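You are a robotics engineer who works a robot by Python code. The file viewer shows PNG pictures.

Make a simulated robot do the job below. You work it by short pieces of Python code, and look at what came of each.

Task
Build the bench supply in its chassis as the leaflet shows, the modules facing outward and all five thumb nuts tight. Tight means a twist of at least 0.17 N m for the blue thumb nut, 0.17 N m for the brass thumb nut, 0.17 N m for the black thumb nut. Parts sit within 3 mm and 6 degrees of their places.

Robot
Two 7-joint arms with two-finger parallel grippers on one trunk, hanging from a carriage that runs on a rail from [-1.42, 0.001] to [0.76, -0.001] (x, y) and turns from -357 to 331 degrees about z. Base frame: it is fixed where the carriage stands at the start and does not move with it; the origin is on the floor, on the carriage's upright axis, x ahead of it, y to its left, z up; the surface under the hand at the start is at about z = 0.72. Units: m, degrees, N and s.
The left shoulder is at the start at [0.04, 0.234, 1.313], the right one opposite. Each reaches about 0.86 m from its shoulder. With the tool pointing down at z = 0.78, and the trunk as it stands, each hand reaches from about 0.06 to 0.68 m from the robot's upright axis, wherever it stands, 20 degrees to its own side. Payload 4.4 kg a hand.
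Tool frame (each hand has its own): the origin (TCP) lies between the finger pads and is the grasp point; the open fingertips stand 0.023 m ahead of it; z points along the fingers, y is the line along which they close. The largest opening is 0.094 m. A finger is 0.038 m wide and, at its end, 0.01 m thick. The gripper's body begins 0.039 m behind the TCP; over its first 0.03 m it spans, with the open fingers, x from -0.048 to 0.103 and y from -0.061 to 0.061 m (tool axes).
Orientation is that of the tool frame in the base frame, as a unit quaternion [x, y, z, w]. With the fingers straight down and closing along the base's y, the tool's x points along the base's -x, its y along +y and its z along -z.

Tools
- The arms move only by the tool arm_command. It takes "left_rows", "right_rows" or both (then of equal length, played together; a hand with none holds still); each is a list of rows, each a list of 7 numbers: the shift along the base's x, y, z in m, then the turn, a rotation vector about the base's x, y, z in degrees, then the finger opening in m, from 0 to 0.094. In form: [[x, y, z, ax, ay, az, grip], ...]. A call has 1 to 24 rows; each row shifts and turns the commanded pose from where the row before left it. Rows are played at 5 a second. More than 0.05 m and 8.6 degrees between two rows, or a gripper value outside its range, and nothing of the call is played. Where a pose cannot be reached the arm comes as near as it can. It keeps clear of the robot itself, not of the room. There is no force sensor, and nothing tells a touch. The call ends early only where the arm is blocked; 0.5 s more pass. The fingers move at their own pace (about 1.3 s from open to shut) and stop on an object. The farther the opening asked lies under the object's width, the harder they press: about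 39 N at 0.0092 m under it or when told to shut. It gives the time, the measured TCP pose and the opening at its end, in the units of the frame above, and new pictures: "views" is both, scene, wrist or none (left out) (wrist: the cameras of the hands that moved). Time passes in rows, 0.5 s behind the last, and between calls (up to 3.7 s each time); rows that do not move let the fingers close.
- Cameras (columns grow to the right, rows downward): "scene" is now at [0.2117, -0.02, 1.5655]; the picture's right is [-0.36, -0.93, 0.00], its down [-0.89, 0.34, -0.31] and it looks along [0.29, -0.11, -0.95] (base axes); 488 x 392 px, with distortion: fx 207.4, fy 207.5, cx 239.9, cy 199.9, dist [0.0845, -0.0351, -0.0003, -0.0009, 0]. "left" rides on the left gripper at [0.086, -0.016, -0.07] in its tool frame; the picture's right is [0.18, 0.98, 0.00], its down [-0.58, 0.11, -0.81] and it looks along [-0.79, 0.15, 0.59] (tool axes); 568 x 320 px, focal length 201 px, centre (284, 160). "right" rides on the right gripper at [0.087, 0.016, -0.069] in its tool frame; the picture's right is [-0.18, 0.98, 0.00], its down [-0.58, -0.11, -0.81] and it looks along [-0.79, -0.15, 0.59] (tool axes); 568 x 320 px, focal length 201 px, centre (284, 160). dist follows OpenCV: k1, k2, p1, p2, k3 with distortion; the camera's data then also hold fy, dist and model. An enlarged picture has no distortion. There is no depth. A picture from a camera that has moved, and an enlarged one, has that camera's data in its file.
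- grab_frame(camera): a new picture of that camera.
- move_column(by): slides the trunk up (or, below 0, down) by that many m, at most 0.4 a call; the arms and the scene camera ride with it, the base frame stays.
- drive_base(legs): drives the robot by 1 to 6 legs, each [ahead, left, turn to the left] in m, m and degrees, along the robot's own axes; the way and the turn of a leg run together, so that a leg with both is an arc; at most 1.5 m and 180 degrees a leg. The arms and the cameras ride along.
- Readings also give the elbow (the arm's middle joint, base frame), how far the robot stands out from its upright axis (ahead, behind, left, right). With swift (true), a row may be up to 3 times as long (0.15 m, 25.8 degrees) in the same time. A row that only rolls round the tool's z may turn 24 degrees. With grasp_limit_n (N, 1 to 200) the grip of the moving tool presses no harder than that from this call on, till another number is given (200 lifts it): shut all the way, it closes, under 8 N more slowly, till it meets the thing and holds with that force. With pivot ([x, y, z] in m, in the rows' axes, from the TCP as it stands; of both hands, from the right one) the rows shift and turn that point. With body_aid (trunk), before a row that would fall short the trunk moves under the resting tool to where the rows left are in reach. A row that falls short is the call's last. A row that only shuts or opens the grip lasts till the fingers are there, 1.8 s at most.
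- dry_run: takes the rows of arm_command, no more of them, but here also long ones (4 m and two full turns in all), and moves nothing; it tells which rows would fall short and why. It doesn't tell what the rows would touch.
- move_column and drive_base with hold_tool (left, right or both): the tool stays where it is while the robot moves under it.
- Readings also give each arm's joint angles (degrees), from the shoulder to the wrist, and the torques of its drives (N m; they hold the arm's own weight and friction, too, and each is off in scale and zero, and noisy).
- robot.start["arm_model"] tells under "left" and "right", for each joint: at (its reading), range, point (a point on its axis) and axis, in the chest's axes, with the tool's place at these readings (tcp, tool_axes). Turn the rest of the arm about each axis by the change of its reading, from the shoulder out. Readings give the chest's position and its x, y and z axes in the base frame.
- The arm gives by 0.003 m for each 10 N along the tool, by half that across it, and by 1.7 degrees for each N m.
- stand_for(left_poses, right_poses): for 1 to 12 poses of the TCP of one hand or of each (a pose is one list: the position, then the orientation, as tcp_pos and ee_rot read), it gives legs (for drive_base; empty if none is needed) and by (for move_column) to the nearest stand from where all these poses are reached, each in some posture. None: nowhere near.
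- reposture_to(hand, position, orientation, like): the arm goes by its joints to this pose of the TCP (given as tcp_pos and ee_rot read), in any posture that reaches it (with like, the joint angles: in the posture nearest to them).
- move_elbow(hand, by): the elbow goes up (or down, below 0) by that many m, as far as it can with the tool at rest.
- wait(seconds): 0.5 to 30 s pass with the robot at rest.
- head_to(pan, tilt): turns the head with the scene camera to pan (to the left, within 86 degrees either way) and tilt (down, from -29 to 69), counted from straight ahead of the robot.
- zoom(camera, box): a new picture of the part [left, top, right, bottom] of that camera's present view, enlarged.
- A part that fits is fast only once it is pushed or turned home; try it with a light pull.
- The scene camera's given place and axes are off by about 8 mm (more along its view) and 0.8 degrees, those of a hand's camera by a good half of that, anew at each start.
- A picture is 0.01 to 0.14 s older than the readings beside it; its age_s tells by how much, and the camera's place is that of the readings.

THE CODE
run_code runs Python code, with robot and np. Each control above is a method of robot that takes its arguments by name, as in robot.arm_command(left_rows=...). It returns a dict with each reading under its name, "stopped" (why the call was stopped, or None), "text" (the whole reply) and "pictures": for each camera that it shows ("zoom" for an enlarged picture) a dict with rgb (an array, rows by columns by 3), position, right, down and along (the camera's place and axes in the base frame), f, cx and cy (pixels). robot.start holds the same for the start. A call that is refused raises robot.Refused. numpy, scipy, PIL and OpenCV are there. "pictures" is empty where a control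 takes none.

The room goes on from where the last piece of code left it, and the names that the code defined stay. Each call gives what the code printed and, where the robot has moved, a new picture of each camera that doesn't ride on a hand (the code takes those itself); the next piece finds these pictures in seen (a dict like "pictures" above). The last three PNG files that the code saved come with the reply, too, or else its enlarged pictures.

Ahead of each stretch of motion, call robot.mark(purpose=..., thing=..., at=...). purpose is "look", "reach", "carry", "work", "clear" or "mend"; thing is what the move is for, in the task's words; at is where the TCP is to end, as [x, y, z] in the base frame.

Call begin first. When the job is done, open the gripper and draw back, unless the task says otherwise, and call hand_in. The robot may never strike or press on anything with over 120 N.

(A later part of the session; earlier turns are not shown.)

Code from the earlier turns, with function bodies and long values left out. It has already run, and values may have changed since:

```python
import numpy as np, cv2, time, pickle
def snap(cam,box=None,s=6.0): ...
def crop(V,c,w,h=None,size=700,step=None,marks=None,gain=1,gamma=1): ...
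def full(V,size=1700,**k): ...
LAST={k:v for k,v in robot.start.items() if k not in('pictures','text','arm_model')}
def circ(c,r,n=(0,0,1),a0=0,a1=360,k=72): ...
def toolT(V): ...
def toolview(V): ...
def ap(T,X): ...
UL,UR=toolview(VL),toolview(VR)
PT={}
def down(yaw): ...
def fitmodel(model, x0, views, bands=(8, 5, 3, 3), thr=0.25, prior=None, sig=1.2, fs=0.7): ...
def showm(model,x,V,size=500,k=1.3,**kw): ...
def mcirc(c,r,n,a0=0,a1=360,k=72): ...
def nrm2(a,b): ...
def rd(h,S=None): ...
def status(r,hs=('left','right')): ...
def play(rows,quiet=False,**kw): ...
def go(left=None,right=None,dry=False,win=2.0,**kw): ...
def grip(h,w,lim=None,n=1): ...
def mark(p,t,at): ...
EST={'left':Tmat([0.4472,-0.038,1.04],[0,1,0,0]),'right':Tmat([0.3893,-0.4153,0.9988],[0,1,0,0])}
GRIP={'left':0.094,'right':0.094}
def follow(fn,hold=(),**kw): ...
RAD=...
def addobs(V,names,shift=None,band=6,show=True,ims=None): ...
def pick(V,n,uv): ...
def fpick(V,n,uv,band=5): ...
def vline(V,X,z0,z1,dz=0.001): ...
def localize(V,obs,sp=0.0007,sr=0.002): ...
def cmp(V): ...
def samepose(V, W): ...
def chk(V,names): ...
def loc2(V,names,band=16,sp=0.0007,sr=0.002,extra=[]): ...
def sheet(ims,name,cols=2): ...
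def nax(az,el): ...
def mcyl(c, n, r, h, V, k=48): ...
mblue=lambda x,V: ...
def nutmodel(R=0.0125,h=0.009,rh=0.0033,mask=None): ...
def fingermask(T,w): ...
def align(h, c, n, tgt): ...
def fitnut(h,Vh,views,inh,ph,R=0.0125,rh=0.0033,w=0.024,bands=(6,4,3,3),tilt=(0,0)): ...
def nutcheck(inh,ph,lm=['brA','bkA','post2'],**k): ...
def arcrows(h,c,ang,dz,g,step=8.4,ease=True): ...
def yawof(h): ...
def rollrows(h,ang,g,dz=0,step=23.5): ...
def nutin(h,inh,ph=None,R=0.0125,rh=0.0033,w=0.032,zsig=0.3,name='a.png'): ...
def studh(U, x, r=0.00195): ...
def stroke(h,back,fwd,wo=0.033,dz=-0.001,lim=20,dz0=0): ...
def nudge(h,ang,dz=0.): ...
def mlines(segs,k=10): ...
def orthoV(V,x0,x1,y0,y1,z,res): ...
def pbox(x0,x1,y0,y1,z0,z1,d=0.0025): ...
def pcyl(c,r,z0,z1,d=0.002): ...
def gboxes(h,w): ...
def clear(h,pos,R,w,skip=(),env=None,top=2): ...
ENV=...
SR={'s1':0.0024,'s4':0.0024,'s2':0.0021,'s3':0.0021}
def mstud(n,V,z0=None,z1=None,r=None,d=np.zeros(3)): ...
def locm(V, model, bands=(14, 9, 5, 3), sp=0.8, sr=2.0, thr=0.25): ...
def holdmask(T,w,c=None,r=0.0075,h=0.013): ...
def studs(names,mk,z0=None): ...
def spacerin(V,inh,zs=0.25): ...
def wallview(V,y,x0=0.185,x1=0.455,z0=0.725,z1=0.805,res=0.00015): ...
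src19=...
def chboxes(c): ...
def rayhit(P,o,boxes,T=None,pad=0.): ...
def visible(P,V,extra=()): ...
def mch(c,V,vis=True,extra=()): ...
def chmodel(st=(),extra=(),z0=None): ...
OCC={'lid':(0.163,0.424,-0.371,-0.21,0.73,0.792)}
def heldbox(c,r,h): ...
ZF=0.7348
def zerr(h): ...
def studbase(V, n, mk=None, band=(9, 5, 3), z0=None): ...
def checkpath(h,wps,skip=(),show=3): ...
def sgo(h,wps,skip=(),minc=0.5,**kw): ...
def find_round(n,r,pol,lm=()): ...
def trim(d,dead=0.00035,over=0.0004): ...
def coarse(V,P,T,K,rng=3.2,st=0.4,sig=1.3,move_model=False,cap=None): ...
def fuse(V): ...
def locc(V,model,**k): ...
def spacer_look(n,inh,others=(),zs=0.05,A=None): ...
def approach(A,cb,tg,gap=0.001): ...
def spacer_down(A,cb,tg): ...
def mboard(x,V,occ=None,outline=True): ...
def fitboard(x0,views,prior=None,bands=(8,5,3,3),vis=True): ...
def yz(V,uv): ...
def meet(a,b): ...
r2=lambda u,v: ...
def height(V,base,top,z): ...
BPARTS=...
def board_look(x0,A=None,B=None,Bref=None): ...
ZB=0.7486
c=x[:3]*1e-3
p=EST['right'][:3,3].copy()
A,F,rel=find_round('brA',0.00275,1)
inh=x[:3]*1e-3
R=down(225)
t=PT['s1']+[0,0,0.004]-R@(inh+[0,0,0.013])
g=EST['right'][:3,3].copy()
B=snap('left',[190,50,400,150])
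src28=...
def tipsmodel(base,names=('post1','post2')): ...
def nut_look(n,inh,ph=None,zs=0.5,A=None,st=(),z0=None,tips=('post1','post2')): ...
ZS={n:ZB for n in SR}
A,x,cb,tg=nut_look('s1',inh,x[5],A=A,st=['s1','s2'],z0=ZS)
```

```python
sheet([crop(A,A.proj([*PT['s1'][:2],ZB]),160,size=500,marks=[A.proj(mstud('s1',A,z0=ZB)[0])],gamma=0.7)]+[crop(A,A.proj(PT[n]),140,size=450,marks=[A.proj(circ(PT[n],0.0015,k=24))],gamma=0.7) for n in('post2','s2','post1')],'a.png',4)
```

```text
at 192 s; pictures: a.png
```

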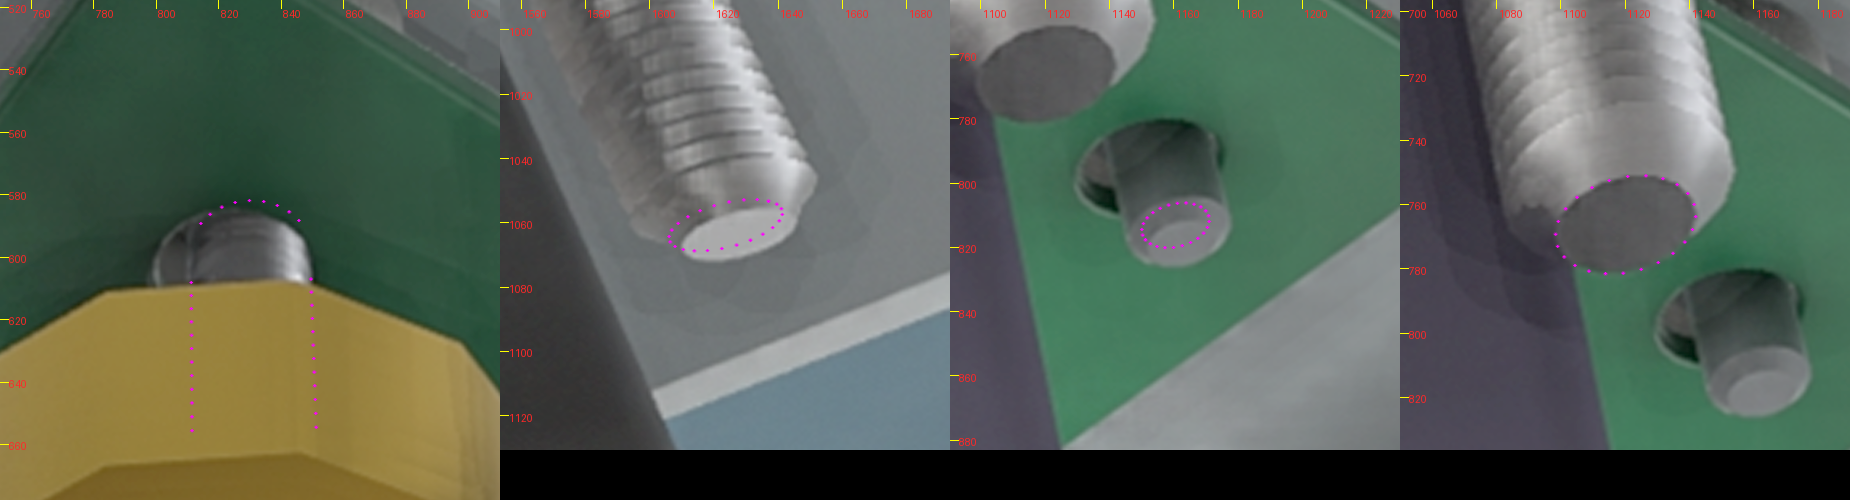

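```python
print(UR.onp(np.array([1700,1049.]),[0.0268,0,0],[1,0,0]))
src19b=src19[src19.index('def visible'):src19.index('def mch')].replace("if V.cam==h:B.pop('cam')","if V.cam==h:B.pop('cam');B['body']=(-0.027,0.026,-0.047,0.047,-0.105,-0.046)")
exec(src19b)
RAD['s2']=RAD['s3']=(0.0014,0);inh=x[:3]*1e-3
approach(A,cb,tg+[-0.0003,-0.0003,0],gap=0.0012)
A,x,cb,tg=nut_look('s1',inh,x[5],st=['s2'],z0=ZS,zs=0.1,tips=('post1','post2','s2'))
sheet([crop(A,A.proj([*PT['s1'][:2],ZB]),160,size=500,marks=[A.proj(mstud('s1',A,z0=ZB)[0])],gamma=0.7)]+[crop(A,A.proj(PT[n]),140,size=450,marks=[A.proj(circ(PT[n],0.0015,k=24))],gamma=0.7) for n in('post2','s2','post1')],'b.png',4)
```

```text
[ 0.0268  0.0028 -0.0397]
t=193.1 stopped: None
  right [ 0.2804 -0.0488  0.7924] d(mm) [-0.1  0.6  0.9] d(deg) [ 0.3 -0.1 -0.2] w 0.0237 q [  42.   18. -118.   93.   33.  -62. -121.] tq [10.55, -0.4, 3.32, 6.24, -0.16, -0.23, 0.11] elb [ 0.33 -0.32  1.13]
in hand [-1.46  0.15 16.53] tilt [-0.1  0. ] phase 20.5 res 0.16
locm 93 [-1.75  0.84  1.99  2.67  1.73  1.27] n 181 med 0.48
view 93 right [ 0.2797 -0.0496  0.7923] -EST mm [-0.8 -0.3  0.8] deg [ 0.32 -0.09 -0.16]
foot [ 0.2788 -0.0506  0.7628] target [ 0.2794 -0.0505  0.7608] off mm [ 0.58  0.1  -1.96]
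at 193 s; pictures: scene, a.png, b.png
```

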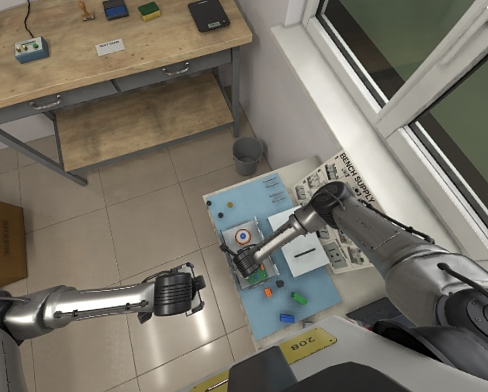

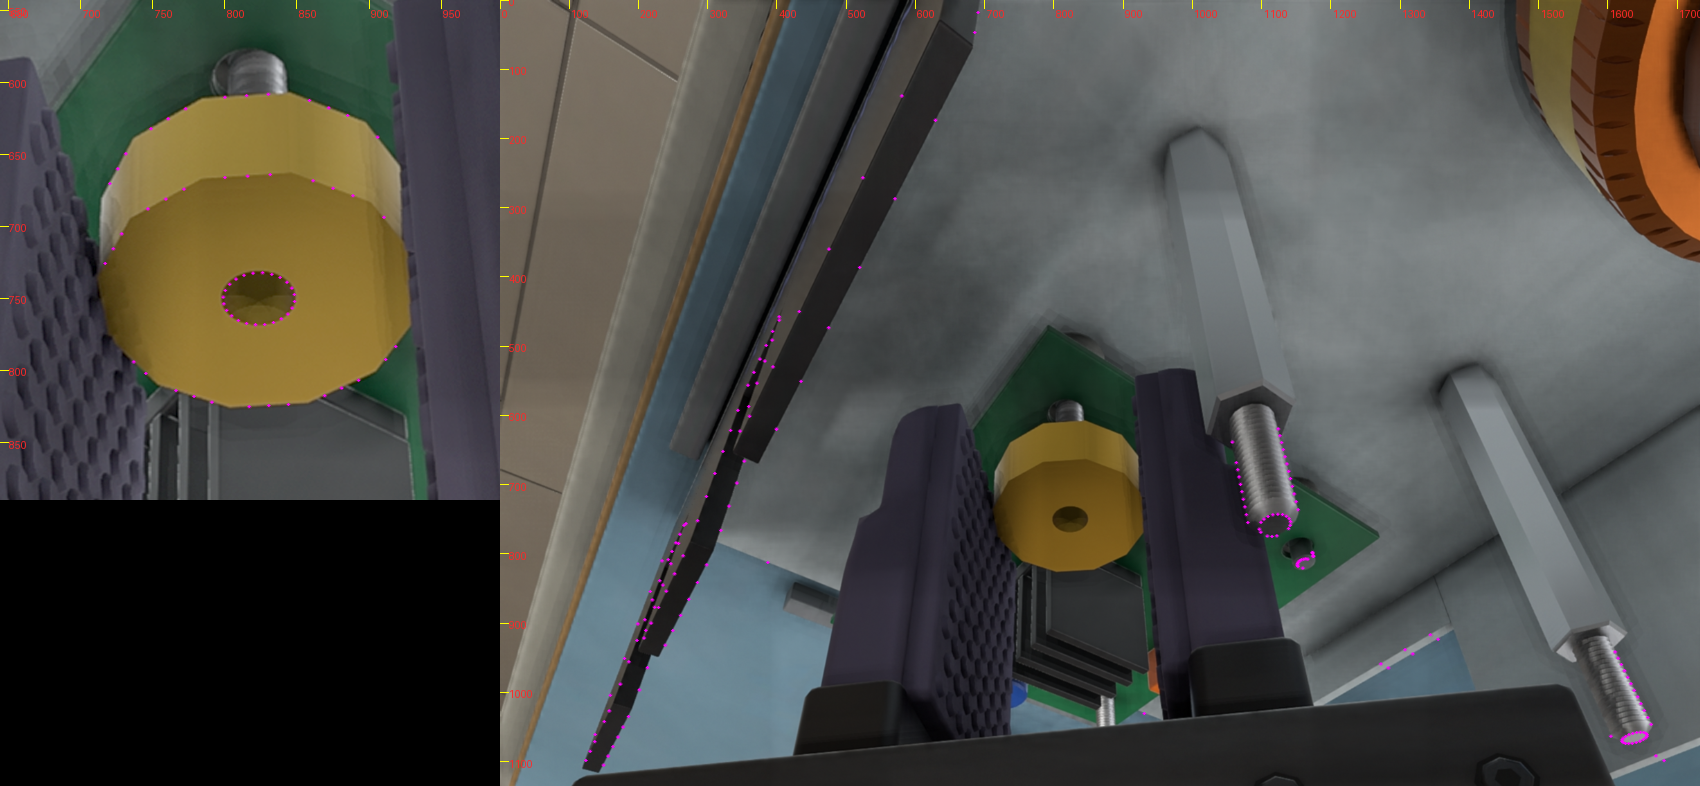

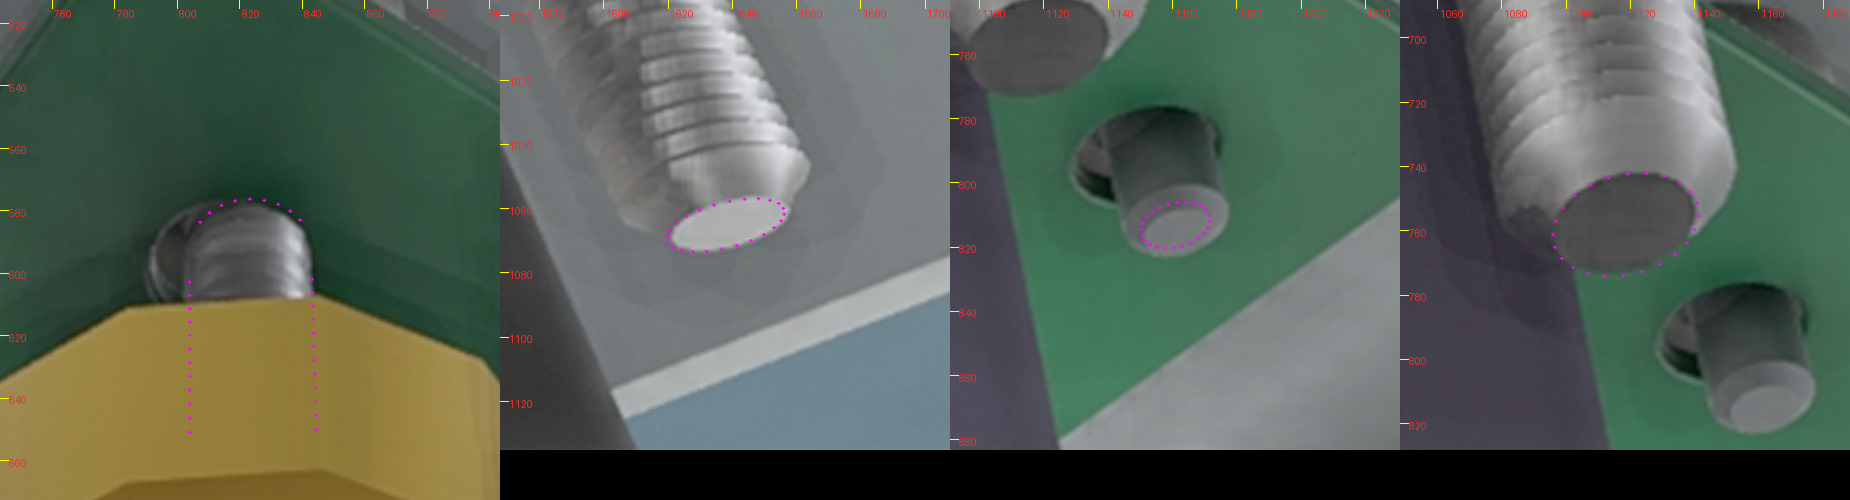

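```python
import inspect
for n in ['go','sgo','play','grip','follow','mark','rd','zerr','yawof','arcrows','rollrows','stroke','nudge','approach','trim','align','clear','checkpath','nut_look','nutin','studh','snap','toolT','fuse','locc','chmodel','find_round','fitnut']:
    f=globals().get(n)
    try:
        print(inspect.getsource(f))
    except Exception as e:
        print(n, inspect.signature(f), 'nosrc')
```

```text
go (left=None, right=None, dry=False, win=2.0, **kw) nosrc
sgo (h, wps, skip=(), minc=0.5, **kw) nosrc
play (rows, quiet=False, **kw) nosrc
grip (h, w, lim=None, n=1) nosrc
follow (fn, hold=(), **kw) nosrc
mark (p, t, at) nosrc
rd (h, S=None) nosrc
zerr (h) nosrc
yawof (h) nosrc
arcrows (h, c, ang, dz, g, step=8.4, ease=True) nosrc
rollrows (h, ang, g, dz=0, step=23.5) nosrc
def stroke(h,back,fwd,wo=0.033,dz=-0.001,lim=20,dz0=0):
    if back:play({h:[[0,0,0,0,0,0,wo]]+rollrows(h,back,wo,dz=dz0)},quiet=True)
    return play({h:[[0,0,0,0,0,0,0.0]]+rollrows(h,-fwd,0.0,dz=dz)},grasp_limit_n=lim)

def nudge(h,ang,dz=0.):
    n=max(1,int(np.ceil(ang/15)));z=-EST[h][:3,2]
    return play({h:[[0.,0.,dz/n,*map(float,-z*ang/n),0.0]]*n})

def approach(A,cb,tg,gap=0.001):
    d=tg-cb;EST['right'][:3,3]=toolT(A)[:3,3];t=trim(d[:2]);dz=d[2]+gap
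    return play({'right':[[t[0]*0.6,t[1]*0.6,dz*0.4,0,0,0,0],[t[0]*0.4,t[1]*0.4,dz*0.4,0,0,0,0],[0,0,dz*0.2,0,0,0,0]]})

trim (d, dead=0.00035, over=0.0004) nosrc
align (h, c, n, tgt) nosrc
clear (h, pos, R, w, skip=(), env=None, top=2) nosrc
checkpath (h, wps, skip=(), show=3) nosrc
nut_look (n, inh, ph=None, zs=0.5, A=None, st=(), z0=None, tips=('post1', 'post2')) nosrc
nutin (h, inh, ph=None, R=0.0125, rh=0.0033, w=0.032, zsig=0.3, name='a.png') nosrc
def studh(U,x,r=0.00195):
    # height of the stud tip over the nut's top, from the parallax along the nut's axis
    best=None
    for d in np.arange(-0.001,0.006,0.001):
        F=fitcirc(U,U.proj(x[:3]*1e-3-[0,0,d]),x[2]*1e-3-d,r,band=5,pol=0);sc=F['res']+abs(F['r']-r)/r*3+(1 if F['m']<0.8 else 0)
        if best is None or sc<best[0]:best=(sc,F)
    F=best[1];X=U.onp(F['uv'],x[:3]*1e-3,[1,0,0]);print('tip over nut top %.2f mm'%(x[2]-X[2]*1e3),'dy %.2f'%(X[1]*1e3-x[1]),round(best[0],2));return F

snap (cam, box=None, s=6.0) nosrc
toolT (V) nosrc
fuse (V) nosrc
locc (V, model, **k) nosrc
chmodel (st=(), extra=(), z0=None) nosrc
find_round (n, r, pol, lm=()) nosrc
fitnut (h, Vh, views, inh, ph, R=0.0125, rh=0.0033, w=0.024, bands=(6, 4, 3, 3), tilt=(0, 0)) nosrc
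at 193 s; pictures: none, as the robot has not moved
```

```python
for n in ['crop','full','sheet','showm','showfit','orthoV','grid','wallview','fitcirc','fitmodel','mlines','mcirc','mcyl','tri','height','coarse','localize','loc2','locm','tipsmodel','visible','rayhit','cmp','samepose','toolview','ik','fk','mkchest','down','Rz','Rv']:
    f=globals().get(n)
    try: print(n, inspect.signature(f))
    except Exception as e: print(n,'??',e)
print([k for k in dir(A) if not k.startswith('_')])
print(EST['right'], GRIP)
print(toolT(A))
print(cb,tg,inh)
print(LAST.keys())
print(LAST['text'])
print(ENV if not callable(ENV) else 'call')
```

```text
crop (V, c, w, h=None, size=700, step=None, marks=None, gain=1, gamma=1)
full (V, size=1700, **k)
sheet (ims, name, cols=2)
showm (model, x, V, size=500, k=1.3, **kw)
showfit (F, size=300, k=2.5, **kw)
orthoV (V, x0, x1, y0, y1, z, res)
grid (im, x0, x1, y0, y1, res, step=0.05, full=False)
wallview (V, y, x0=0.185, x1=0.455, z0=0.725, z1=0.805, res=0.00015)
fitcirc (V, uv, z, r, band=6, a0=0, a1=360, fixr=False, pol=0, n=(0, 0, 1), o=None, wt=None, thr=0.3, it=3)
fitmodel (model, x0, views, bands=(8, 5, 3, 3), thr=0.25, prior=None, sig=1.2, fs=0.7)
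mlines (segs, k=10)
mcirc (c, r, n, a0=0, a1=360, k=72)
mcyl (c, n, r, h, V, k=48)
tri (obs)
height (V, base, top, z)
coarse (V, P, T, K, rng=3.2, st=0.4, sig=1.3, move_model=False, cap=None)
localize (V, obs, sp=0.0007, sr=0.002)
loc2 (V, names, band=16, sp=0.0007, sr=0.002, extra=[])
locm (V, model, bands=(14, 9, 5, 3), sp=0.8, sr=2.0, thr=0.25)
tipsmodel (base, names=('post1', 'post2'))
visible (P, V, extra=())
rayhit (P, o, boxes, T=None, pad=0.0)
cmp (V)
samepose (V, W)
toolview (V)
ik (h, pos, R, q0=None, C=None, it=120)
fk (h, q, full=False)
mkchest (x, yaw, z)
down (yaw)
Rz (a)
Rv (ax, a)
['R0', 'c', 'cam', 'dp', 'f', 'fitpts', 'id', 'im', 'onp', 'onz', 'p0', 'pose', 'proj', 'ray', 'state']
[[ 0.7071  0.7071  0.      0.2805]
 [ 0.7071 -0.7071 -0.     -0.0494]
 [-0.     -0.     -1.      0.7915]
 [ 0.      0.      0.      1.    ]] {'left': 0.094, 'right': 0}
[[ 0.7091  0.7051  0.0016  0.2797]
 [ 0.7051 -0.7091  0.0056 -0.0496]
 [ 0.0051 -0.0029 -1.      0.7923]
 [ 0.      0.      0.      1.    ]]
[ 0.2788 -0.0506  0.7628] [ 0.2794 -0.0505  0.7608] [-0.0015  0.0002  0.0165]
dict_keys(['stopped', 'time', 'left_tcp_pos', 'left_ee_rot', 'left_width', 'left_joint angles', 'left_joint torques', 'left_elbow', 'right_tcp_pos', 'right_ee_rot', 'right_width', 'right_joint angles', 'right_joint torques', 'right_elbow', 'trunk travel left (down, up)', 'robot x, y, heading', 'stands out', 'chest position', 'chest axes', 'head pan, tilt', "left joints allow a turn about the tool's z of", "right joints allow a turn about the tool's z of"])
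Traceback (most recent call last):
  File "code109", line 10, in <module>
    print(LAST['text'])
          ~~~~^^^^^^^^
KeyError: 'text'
at 193 s; pictures: none, as the robot has not moved
```

```python
from PIL import Image
import cv2
for c in ['right','left','scene']:
    r=robot.grab_frame(camera=c)
    im=r['pictures'][c]['rgb']
    Image.fromarray(im).resize((im.shape[1]*2,im.shape[0]*2),Image.LANCZOS).save(f'g_{c}.png')
```

```text
at 193 s; pictures: g_right.png, g_left.png, g_scene.png
```

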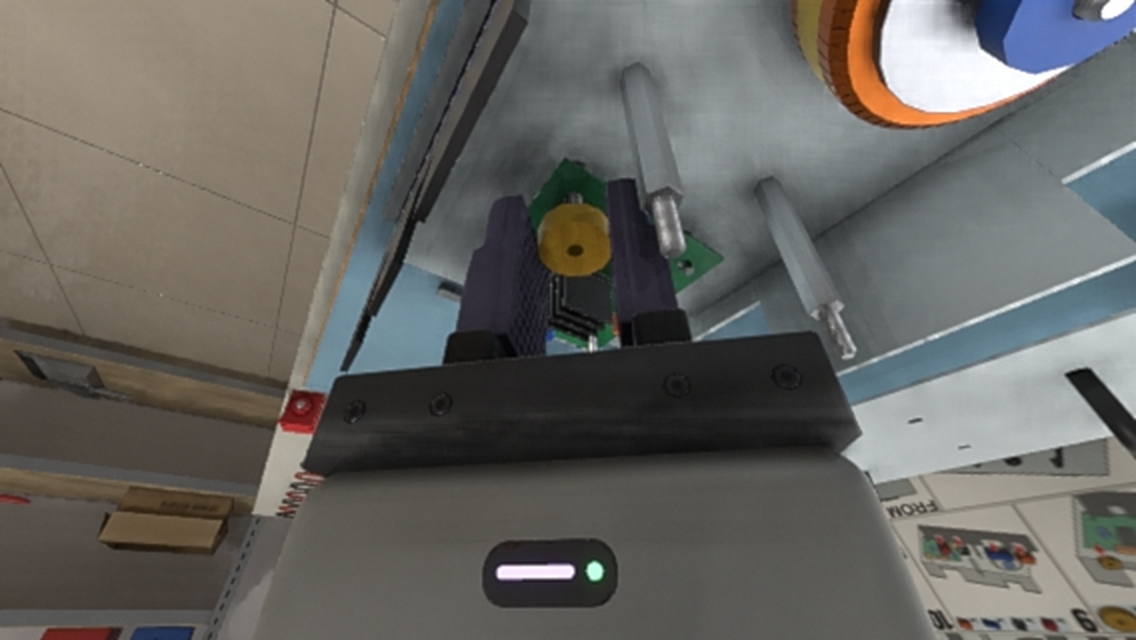

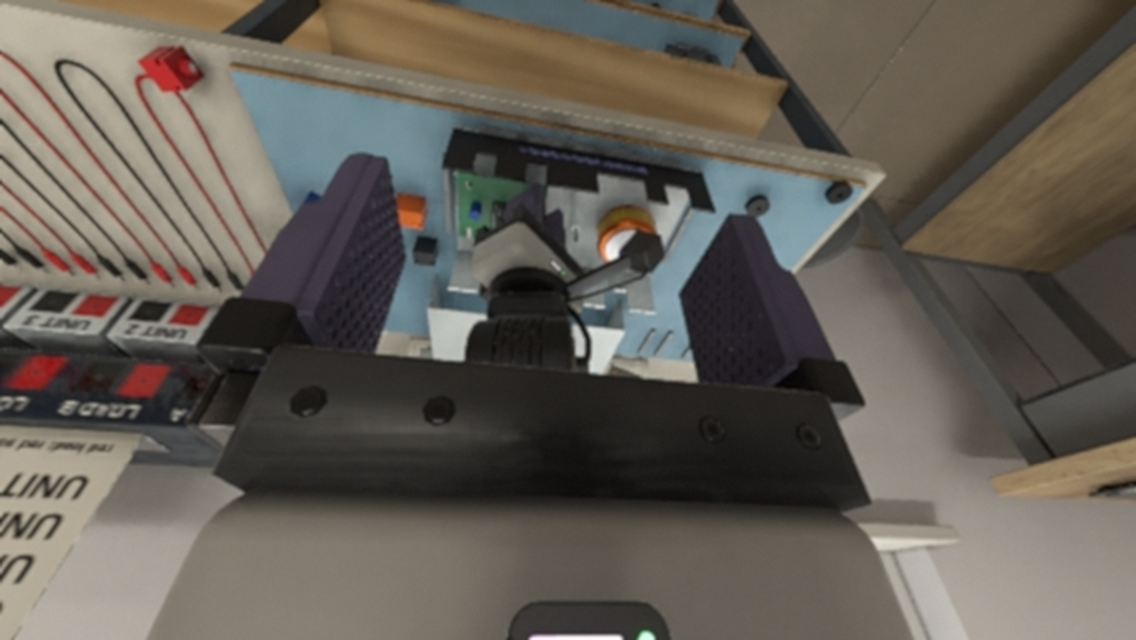

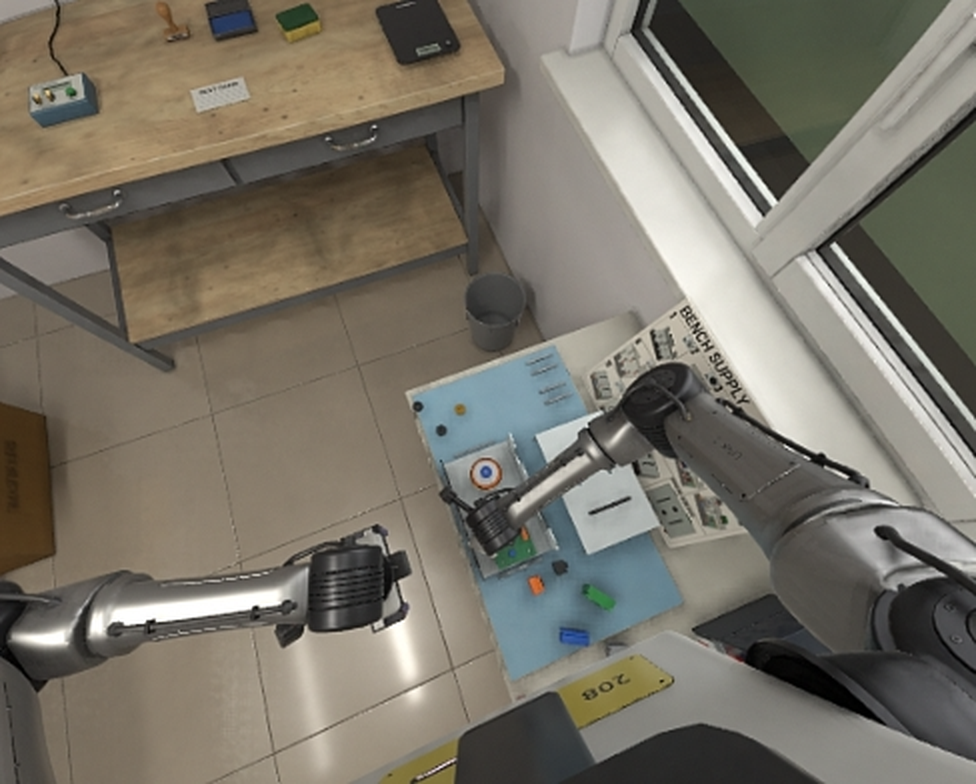

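```python
import io, contextlib
import linecache
import ast
def src(name):
    out=None
    for i in range(200):
        k=f'code{i}'
        if k not in linecache.cache: continue
        txt=''.join(linecache.cache[k][2])
        try: t=ast.parse(txt)
        except: continue
        for nd in t.body:
            if isinstance(nd,(ast.FunctionDef,ast.ClassDef)) and nd.name==name: out=ast.get_source_segment(txt,nd)
    return out
for n in ['play','plan','go','sgo','grip','follow','zerr','yawof','arcrows','rollrows','trim','clear','checkpath','mark','rd']:
    print(src(n))
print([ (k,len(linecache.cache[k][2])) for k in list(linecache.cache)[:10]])
```

```text
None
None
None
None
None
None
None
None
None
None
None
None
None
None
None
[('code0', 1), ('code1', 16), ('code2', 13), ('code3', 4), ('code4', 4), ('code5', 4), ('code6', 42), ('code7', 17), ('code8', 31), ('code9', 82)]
at 193 s; pictures: none, as the robot has not moved
```

```python
def src(name):
    out=None
    for i in range(400):
        k=f'code{i}'
        if k not in linecache.cache: continue
        L=linecache.cache[k][2]
        txt='\n'.join(l.rstrip('\n') for l in L)
        if ('def '+name+'(') not in txt and ('class '+name) not in txt: continue
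        try: t=ast.parse(txt)
        except Exception as e: print(k,e);continue
        for nd in t.body:
            if isinstance(nd,(ast.FunctionDef,ast.ClassDef)) and nd.name==name: out=ast.get_source_segment(txt,nd)
    return out
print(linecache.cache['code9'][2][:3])
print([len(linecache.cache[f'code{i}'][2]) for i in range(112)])
for n in ['play','plan','go','sgo','grip','follow','zerr','yawof','arcrows','rollrows','trim','clear','checkpath','mark','rd']:
    print(src(n))
```

```text
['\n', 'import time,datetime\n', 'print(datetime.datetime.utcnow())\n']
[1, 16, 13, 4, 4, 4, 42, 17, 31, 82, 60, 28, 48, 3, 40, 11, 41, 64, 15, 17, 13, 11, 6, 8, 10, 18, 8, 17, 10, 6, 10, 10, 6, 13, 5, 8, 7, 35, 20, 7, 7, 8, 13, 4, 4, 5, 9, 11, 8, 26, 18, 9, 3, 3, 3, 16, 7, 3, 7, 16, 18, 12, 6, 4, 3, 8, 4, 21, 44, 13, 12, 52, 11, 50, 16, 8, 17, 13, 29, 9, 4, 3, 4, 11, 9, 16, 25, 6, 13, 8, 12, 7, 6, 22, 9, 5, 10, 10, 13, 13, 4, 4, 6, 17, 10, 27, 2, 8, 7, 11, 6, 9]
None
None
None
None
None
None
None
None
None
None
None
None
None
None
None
at 193 s; pictures: none, as the robot has not moved
```

```python
import re
for f in [play,go,stroke,clear,nut_look]:
    print(f.__name__,f.__code__.co_filename,f.__code__.co_firstlineno)
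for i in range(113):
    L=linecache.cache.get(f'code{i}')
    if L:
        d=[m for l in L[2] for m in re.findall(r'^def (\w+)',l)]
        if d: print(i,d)
```

```text
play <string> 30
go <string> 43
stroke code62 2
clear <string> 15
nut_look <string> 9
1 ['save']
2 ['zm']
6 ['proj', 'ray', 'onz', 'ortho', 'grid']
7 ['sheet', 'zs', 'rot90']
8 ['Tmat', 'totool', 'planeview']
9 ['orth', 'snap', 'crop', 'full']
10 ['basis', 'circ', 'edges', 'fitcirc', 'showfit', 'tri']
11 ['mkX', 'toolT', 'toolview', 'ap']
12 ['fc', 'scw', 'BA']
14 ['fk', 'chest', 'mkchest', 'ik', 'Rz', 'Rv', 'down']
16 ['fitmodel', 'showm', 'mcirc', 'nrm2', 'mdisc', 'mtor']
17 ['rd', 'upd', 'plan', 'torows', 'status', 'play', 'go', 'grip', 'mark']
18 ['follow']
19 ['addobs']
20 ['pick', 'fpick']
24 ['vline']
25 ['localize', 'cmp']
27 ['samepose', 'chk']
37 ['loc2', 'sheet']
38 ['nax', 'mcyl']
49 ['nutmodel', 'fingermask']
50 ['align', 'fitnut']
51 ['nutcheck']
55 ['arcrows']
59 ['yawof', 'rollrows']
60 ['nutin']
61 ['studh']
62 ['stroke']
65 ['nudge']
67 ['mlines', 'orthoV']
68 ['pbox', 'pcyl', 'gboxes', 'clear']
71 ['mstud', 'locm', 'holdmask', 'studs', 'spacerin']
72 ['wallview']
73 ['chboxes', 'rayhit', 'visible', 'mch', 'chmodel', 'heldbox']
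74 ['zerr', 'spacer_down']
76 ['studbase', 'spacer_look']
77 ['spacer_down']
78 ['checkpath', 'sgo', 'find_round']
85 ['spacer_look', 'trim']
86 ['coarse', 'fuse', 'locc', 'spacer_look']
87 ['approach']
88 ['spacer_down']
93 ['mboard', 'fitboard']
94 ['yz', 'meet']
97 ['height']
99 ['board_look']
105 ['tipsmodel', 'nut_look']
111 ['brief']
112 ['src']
at 193 s; pictures: none, as the robot has not moved
```

```python
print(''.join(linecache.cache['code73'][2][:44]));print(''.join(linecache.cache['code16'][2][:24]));print(ENV['s1'],ENV['sink'] if len(str(ENV['sink']))<300 else np.array(ENV['sink']).shape)
```

```text
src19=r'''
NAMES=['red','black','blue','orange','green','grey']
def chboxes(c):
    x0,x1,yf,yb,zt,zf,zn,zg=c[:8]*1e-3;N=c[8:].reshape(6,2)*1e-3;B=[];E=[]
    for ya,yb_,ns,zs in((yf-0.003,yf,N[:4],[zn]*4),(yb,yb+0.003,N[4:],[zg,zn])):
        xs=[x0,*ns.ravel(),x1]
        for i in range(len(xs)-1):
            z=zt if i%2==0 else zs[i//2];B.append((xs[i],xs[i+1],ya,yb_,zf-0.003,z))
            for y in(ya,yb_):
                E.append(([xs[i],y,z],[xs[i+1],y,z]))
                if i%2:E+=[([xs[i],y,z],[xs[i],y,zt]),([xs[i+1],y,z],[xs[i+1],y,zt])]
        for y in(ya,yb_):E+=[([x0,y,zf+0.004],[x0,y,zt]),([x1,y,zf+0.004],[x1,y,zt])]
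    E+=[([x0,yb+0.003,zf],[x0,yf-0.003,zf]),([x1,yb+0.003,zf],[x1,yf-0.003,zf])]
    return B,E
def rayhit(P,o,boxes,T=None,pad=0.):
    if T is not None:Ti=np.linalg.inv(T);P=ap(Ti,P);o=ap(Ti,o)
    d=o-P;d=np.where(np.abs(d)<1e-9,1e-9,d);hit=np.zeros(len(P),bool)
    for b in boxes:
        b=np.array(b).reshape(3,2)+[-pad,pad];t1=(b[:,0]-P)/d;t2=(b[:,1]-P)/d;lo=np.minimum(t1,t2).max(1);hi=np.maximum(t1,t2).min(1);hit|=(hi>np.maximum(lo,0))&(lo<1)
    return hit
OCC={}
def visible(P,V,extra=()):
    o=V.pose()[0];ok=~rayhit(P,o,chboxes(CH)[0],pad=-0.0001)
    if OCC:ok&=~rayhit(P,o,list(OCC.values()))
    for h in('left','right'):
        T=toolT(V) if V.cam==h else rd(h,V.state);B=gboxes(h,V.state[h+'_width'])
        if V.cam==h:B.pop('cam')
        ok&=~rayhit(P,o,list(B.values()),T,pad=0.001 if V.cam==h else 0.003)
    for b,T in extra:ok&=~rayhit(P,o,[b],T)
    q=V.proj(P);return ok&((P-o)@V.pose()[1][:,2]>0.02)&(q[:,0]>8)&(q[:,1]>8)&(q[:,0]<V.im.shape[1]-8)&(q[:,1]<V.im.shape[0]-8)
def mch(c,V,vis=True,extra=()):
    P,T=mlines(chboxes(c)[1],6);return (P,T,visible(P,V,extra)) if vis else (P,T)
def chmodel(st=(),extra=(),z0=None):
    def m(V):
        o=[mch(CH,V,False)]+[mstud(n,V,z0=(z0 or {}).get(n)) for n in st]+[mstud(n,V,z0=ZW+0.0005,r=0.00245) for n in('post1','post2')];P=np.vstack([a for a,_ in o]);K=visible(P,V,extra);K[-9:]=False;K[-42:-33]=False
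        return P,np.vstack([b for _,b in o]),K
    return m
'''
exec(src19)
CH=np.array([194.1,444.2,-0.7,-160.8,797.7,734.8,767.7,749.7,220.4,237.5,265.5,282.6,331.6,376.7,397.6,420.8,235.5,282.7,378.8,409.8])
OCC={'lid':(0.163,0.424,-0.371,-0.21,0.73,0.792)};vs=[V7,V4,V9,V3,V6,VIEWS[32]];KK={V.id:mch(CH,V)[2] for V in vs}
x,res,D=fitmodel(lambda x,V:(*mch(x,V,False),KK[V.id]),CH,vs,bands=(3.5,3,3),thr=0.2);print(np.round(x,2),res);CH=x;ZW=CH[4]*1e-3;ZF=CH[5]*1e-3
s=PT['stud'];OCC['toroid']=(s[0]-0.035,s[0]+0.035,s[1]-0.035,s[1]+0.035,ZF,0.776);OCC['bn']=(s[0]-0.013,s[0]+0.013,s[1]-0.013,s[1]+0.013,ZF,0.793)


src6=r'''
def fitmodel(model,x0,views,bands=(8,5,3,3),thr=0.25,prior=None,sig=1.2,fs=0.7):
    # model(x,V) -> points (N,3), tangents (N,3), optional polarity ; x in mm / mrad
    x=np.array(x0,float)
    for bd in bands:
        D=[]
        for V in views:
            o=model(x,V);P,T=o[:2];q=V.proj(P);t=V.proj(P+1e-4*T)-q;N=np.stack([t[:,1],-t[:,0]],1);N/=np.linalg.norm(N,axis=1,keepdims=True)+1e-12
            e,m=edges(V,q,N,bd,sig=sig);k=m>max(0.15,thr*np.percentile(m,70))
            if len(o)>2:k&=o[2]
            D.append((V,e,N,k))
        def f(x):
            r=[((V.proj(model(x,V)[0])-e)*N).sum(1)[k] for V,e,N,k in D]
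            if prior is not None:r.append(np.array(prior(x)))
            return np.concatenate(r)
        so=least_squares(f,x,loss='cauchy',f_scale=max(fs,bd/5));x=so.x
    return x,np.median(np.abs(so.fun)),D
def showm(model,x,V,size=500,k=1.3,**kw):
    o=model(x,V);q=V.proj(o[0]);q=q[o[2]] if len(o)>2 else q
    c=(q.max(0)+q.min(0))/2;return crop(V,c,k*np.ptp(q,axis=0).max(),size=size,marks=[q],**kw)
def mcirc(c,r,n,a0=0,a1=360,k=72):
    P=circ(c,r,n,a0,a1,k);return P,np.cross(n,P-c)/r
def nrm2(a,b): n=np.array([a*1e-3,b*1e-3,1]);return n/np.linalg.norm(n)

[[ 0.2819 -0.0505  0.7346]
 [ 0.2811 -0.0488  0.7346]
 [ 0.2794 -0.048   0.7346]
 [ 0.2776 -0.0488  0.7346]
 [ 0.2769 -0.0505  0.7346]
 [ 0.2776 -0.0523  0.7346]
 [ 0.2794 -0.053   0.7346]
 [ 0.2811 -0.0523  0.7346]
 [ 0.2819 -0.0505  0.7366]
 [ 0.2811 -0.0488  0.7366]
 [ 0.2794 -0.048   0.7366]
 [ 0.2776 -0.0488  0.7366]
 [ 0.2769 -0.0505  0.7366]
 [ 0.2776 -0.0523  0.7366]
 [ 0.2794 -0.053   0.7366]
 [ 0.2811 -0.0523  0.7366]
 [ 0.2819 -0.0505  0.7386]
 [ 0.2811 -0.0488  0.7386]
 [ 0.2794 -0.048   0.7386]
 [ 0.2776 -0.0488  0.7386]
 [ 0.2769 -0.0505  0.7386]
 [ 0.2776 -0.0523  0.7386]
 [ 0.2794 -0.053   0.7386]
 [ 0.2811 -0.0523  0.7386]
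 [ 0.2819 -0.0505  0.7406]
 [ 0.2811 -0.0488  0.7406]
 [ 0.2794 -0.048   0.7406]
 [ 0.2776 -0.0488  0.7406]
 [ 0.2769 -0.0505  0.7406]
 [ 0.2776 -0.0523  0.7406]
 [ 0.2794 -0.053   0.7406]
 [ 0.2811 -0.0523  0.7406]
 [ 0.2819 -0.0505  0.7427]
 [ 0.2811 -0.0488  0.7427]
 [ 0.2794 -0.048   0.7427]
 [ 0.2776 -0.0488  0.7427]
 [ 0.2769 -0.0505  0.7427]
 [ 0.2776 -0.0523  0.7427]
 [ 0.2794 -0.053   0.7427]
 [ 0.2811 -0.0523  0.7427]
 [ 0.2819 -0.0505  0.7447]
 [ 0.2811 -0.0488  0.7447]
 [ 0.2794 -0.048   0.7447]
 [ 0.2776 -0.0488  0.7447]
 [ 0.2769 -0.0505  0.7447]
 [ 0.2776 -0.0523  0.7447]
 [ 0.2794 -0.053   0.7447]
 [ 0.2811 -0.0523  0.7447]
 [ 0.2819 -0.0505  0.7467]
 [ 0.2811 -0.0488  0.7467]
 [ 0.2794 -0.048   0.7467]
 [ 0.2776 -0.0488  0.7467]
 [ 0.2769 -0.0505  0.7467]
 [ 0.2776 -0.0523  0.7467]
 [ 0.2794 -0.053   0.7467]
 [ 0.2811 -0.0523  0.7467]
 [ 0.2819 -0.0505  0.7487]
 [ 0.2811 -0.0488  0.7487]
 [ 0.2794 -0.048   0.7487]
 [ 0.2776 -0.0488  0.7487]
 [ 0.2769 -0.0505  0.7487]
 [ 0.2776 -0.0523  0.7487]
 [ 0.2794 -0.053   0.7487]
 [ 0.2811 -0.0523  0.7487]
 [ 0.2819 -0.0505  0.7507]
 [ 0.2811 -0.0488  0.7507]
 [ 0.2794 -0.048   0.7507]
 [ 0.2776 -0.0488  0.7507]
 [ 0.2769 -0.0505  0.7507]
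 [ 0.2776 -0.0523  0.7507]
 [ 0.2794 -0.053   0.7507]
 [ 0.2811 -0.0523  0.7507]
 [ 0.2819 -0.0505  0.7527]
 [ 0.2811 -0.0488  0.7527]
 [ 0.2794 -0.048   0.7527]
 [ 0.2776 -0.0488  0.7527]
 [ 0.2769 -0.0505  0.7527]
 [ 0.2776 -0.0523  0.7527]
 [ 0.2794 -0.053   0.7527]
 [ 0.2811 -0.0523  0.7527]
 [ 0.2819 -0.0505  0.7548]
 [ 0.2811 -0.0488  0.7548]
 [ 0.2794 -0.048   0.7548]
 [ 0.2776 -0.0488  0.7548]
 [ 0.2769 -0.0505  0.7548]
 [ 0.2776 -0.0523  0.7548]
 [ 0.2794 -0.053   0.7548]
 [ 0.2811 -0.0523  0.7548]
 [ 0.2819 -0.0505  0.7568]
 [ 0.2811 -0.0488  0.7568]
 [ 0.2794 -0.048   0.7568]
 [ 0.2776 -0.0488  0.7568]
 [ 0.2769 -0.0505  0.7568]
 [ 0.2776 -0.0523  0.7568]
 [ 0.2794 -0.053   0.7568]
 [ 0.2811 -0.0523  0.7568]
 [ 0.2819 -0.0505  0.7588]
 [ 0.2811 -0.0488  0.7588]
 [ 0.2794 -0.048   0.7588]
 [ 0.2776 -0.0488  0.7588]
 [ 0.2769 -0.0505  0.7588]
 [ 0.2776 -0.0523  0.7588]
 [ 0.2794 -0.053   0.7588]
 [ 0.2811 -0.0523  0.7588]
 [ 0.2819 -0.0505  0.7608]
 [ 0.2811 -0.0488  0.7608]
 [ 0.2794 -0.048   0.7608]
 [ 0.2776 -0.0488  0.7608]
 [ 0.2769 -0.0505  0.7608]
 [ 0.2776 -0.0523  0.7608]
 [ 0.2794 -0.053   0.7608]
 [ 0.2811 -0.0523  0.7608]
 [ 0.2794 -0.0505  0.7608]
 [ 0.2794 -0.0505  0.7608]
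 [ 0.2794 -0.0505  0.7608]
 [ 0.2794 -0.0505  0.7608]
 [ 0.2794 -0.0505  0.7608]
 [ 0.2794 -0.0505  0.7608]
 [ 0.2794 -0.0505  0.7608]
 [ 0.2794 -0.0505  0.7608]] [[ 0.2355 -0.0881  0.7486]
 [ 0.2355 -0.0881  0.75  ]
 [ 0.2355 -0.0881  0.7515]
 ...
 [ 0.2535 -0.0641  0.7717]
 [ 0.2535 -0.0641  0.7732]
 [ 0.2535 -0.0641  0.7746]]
at 193 s; pictures: none, as the robot has not moved
```

```python
EST['right'][:3,3]=toolT(A)[:3,3]
print('zerr0',zerr('right'))
p=EST['right'][:3,3].copy()
mark('carry','brass thumb nut',[p[0]+0.0003,p[1],0.7815])
r=play({'right':[[0.0003,0,-0.0012,0,0,0,0],[0,0,-0.0018,0,0,0,0],[0,0,-0.002,0,0,0,0]]})
print('zerr',zerr('right'))
if zerr('right')<1.5:
    r=play({'right':[[0,0,-0.002,0,0,0,0],[0,0,-0.002,0,0,0,0],[0,0,-0.001,0,0,0,0]]});print('zerr',zerr('right'))
A,x,cb,tg=nut_look('s1',inh,x[5],st=['s2'],z0=ZS)
```

```text
zerr0 0.10869092780452227
t=193.9 stopped: None
  right [ 0.2805 -0.049   0.7882] d(mm) [0.5 0.6 0.9] d(deg) [ 0.2 -0.3 -0.2] w 0.0237 q [  41.   18. -118.   92.   33.  -61. -121.] tq [10.15, -0.56, 2.67, 5.8, 0.14, -0.46, 0.03] elb [ 0.33 -0.32  1.13]
zerr 0.9086909278045452
t=194.9 stopped: None
  right [ 0.2809 -0.0492  0.7822] d(mm) [ 0.9  0.4 -0.1] d(deg) [ 0.3 -0.1 -0.2] w 0.0237 q [  41.   17. -118.   91.   33.  -61. -122.] tq [9.96, 0.25, 2.94, 6.0, 0.05, -0.41, 0.11] elb [ 0.33 -0.32  1.12]
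zerr -0.0913090721954557
in hand [-1.18  0.16 16.51] tilt [-0.2  0. ] phase 21.1 res 0.14
locm 94 [ 0.15  1.33  1.3   0.81  0.14 -0.3 ] n 140 med 0.35
view 94 right [ 0.2804 -0.0494  0.7823] -EST mm [0.5 0.2 0. ] deg [ 0.37 -0.15 -0.29]
foot [ 0.2798 -0.0502  0.7528] target [ 0.2794 -0.0505  0.7608] off mm [-0.39 -0.34  8.02]
at 195 s; pictures: scene, a.png
```

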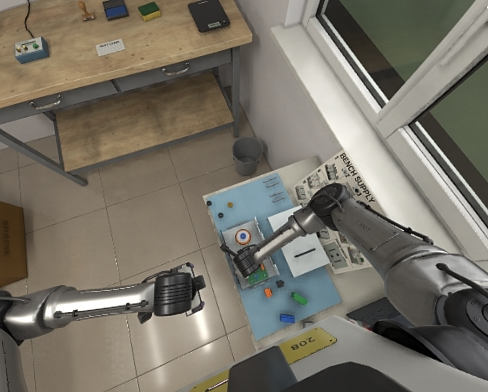

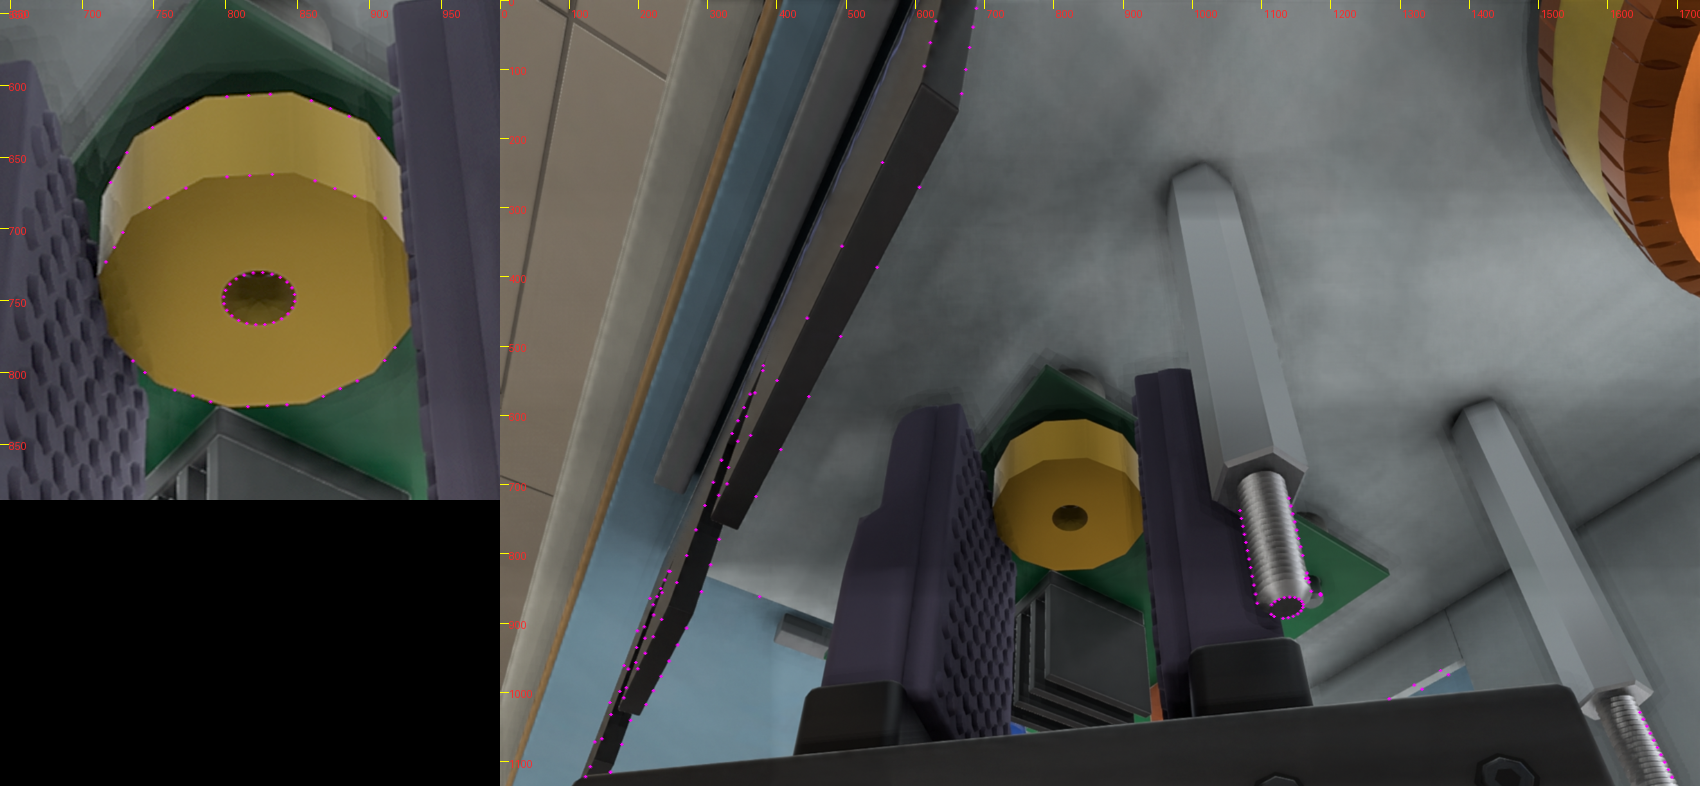

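```python
mark('work','brass thumb nut',[p[0]+0.0003,p[1],0.779])
r=play({'right':[[0,0,-0.0015,0,0,0,0],[0,0,-0.0015,0,0,0,0]]});print('zerr',zerr('right'))
A,x,cb,tg=nut_look('s1',inh,x[5],st=['s2'],z0=ZS)
inh=x[:3]*1e-3
cn=ap(EST['right'],inh)
for yw in range(165,236,5):
    R=down(yw);pp=np.array([PT['s1'][0],PT['s1'][1],0.7616])-R@inh
    print(yw,clear('right',pp,R,0.0237,skip=('s1',)),clear('right',pp,R,0.029,skip=('s1',)))
```

```text
t=195.4 stopped: None
  right [ 0.2809 -0.0492  0.7821] d(mm) [0.9 0.4 2.8] d(deg) [ 0.1 -0.1 -0.2] w 0.0237 q [  41.   17. -118.   91.   33.  -61. -122.] tq [8.68, -0.44, 2.28, 4.01, -0.2, 0.06, 0.11] elb [ 0.32 -0.32  1.13]
zerr 2.808690927804447
in hand [-1.18  0.16 16.51] tilt [-0.1  0. ] phase 21.1 res 0.15
locm 95 [ 0.13  1.24  1.37  1.01  0.14 -0.42] n 138 med 0.37
view 95 right [ 0.2804 -0.0494  0.7823] -EST mm [0.5 0.3 3. ] deg [ 0.32 -0.1  -0.29]
foot [ 0.2797 -0.0502  0.7528] target [ 0.2794 -0.0505  0.7608] off mm [-0.38 -0.35  8.03]
165 [(2.9, 'sink', 'tip+1'), (6.0, 'board', 'tip+1')] [(2.2, 'sink', 'tip+1'), (5.3, 'cap1', 'tip+1')]
170 [(4.4, 'sink', 'tip+1'), (6.0, 'board', 'tip+1')] [(4.0, 'sink', 'tip+1'), (5.2, 'cap1', 'tip+1')]
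175 [(6.0, 'board', 'tip+1'), (6.2, 'sink', 'tip+1')] [(4.8, 'cap1', 'tip+1'), (6.0, 'board', 'tip+1')]
180 [(6.0, 'board', 'tip+1'), (6.9, 'cap1', 'tip+1')] [(4.2, 'cap1', 'tip+1'), (6.0, 'board', 'tip+1')]
185 [(5.9, 'cap1', 'tip+1'), (6.0, 'board', 'tip+1')] [(3.3, 'cap1', 'tip+1'), (6.0, 'board', 'tip+1')]
190 [(4.8, 'cap1', 'tip+1'), (6.0, 'board', 'tip+1')] [(2.1, 'cap1', 'tip+1'), (6.0, 'board', 'tip+1')]
195 [(3.3, 'cap1', 'tip+1'), (6.0, 'board', 'tip+1')] [(0.7, 'cap1', 'tip+1'), (6.0, 'board', 'tip+1')]
200 [(2.1, 'cap1', 'tip+1'), (6.0, 'board', 'tip+1')] [(-0.2, 'cap1', 'tip+1'), (6.0, 'board', 'tip+1')]
205 [(1.8, 'cap1', 'tip+1'), (6.0, 'board', 'tip+1')] [(0.2, 'cap1', 'tip+1'), (6.0, 'board', 'tip+1')]
210 [(2.5, 'cap1', 'tip+1'), (6.0, 'board', 'tip+1')] [(1.7, 'cap1', 'tip+1'), (6.0, 'board', 'tip+1')]
215 [(4.0, 'cap1', 'tip+1'), (4.8, 'post1', 'body')] [(3.9, 'cap1', 'tip+1'), (4.8, 'post1', 'body')]
220 [(3.6, 'post1', 'body'), (5.9, 'cap1', 'tip+1')] [(3.6, 'post1', 'body'), (5.9, 'cap1', 'tip+1')]
225 [(3.1, 'post1', 'body'), (6.0, 'board', 'tip+1')] [(3.1, 'post1', 'body'), (6.0, 'board', 'tip+1')]
230 [(3.1, 'post1', 'body'), (6.0, 'board', 'tip+1')] [(3.1, 'post1', 'body'), (6.0, 'board', 'tip+1')]
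235 [(1.0, 'post1', 'carr+1'), (6.0, 'board', 'tip+1')] [(1.0, 'post1', 'fing+1'), (6.0, 'board', 'tip+1')]
at 195 s; pictures: scene, a.png
```

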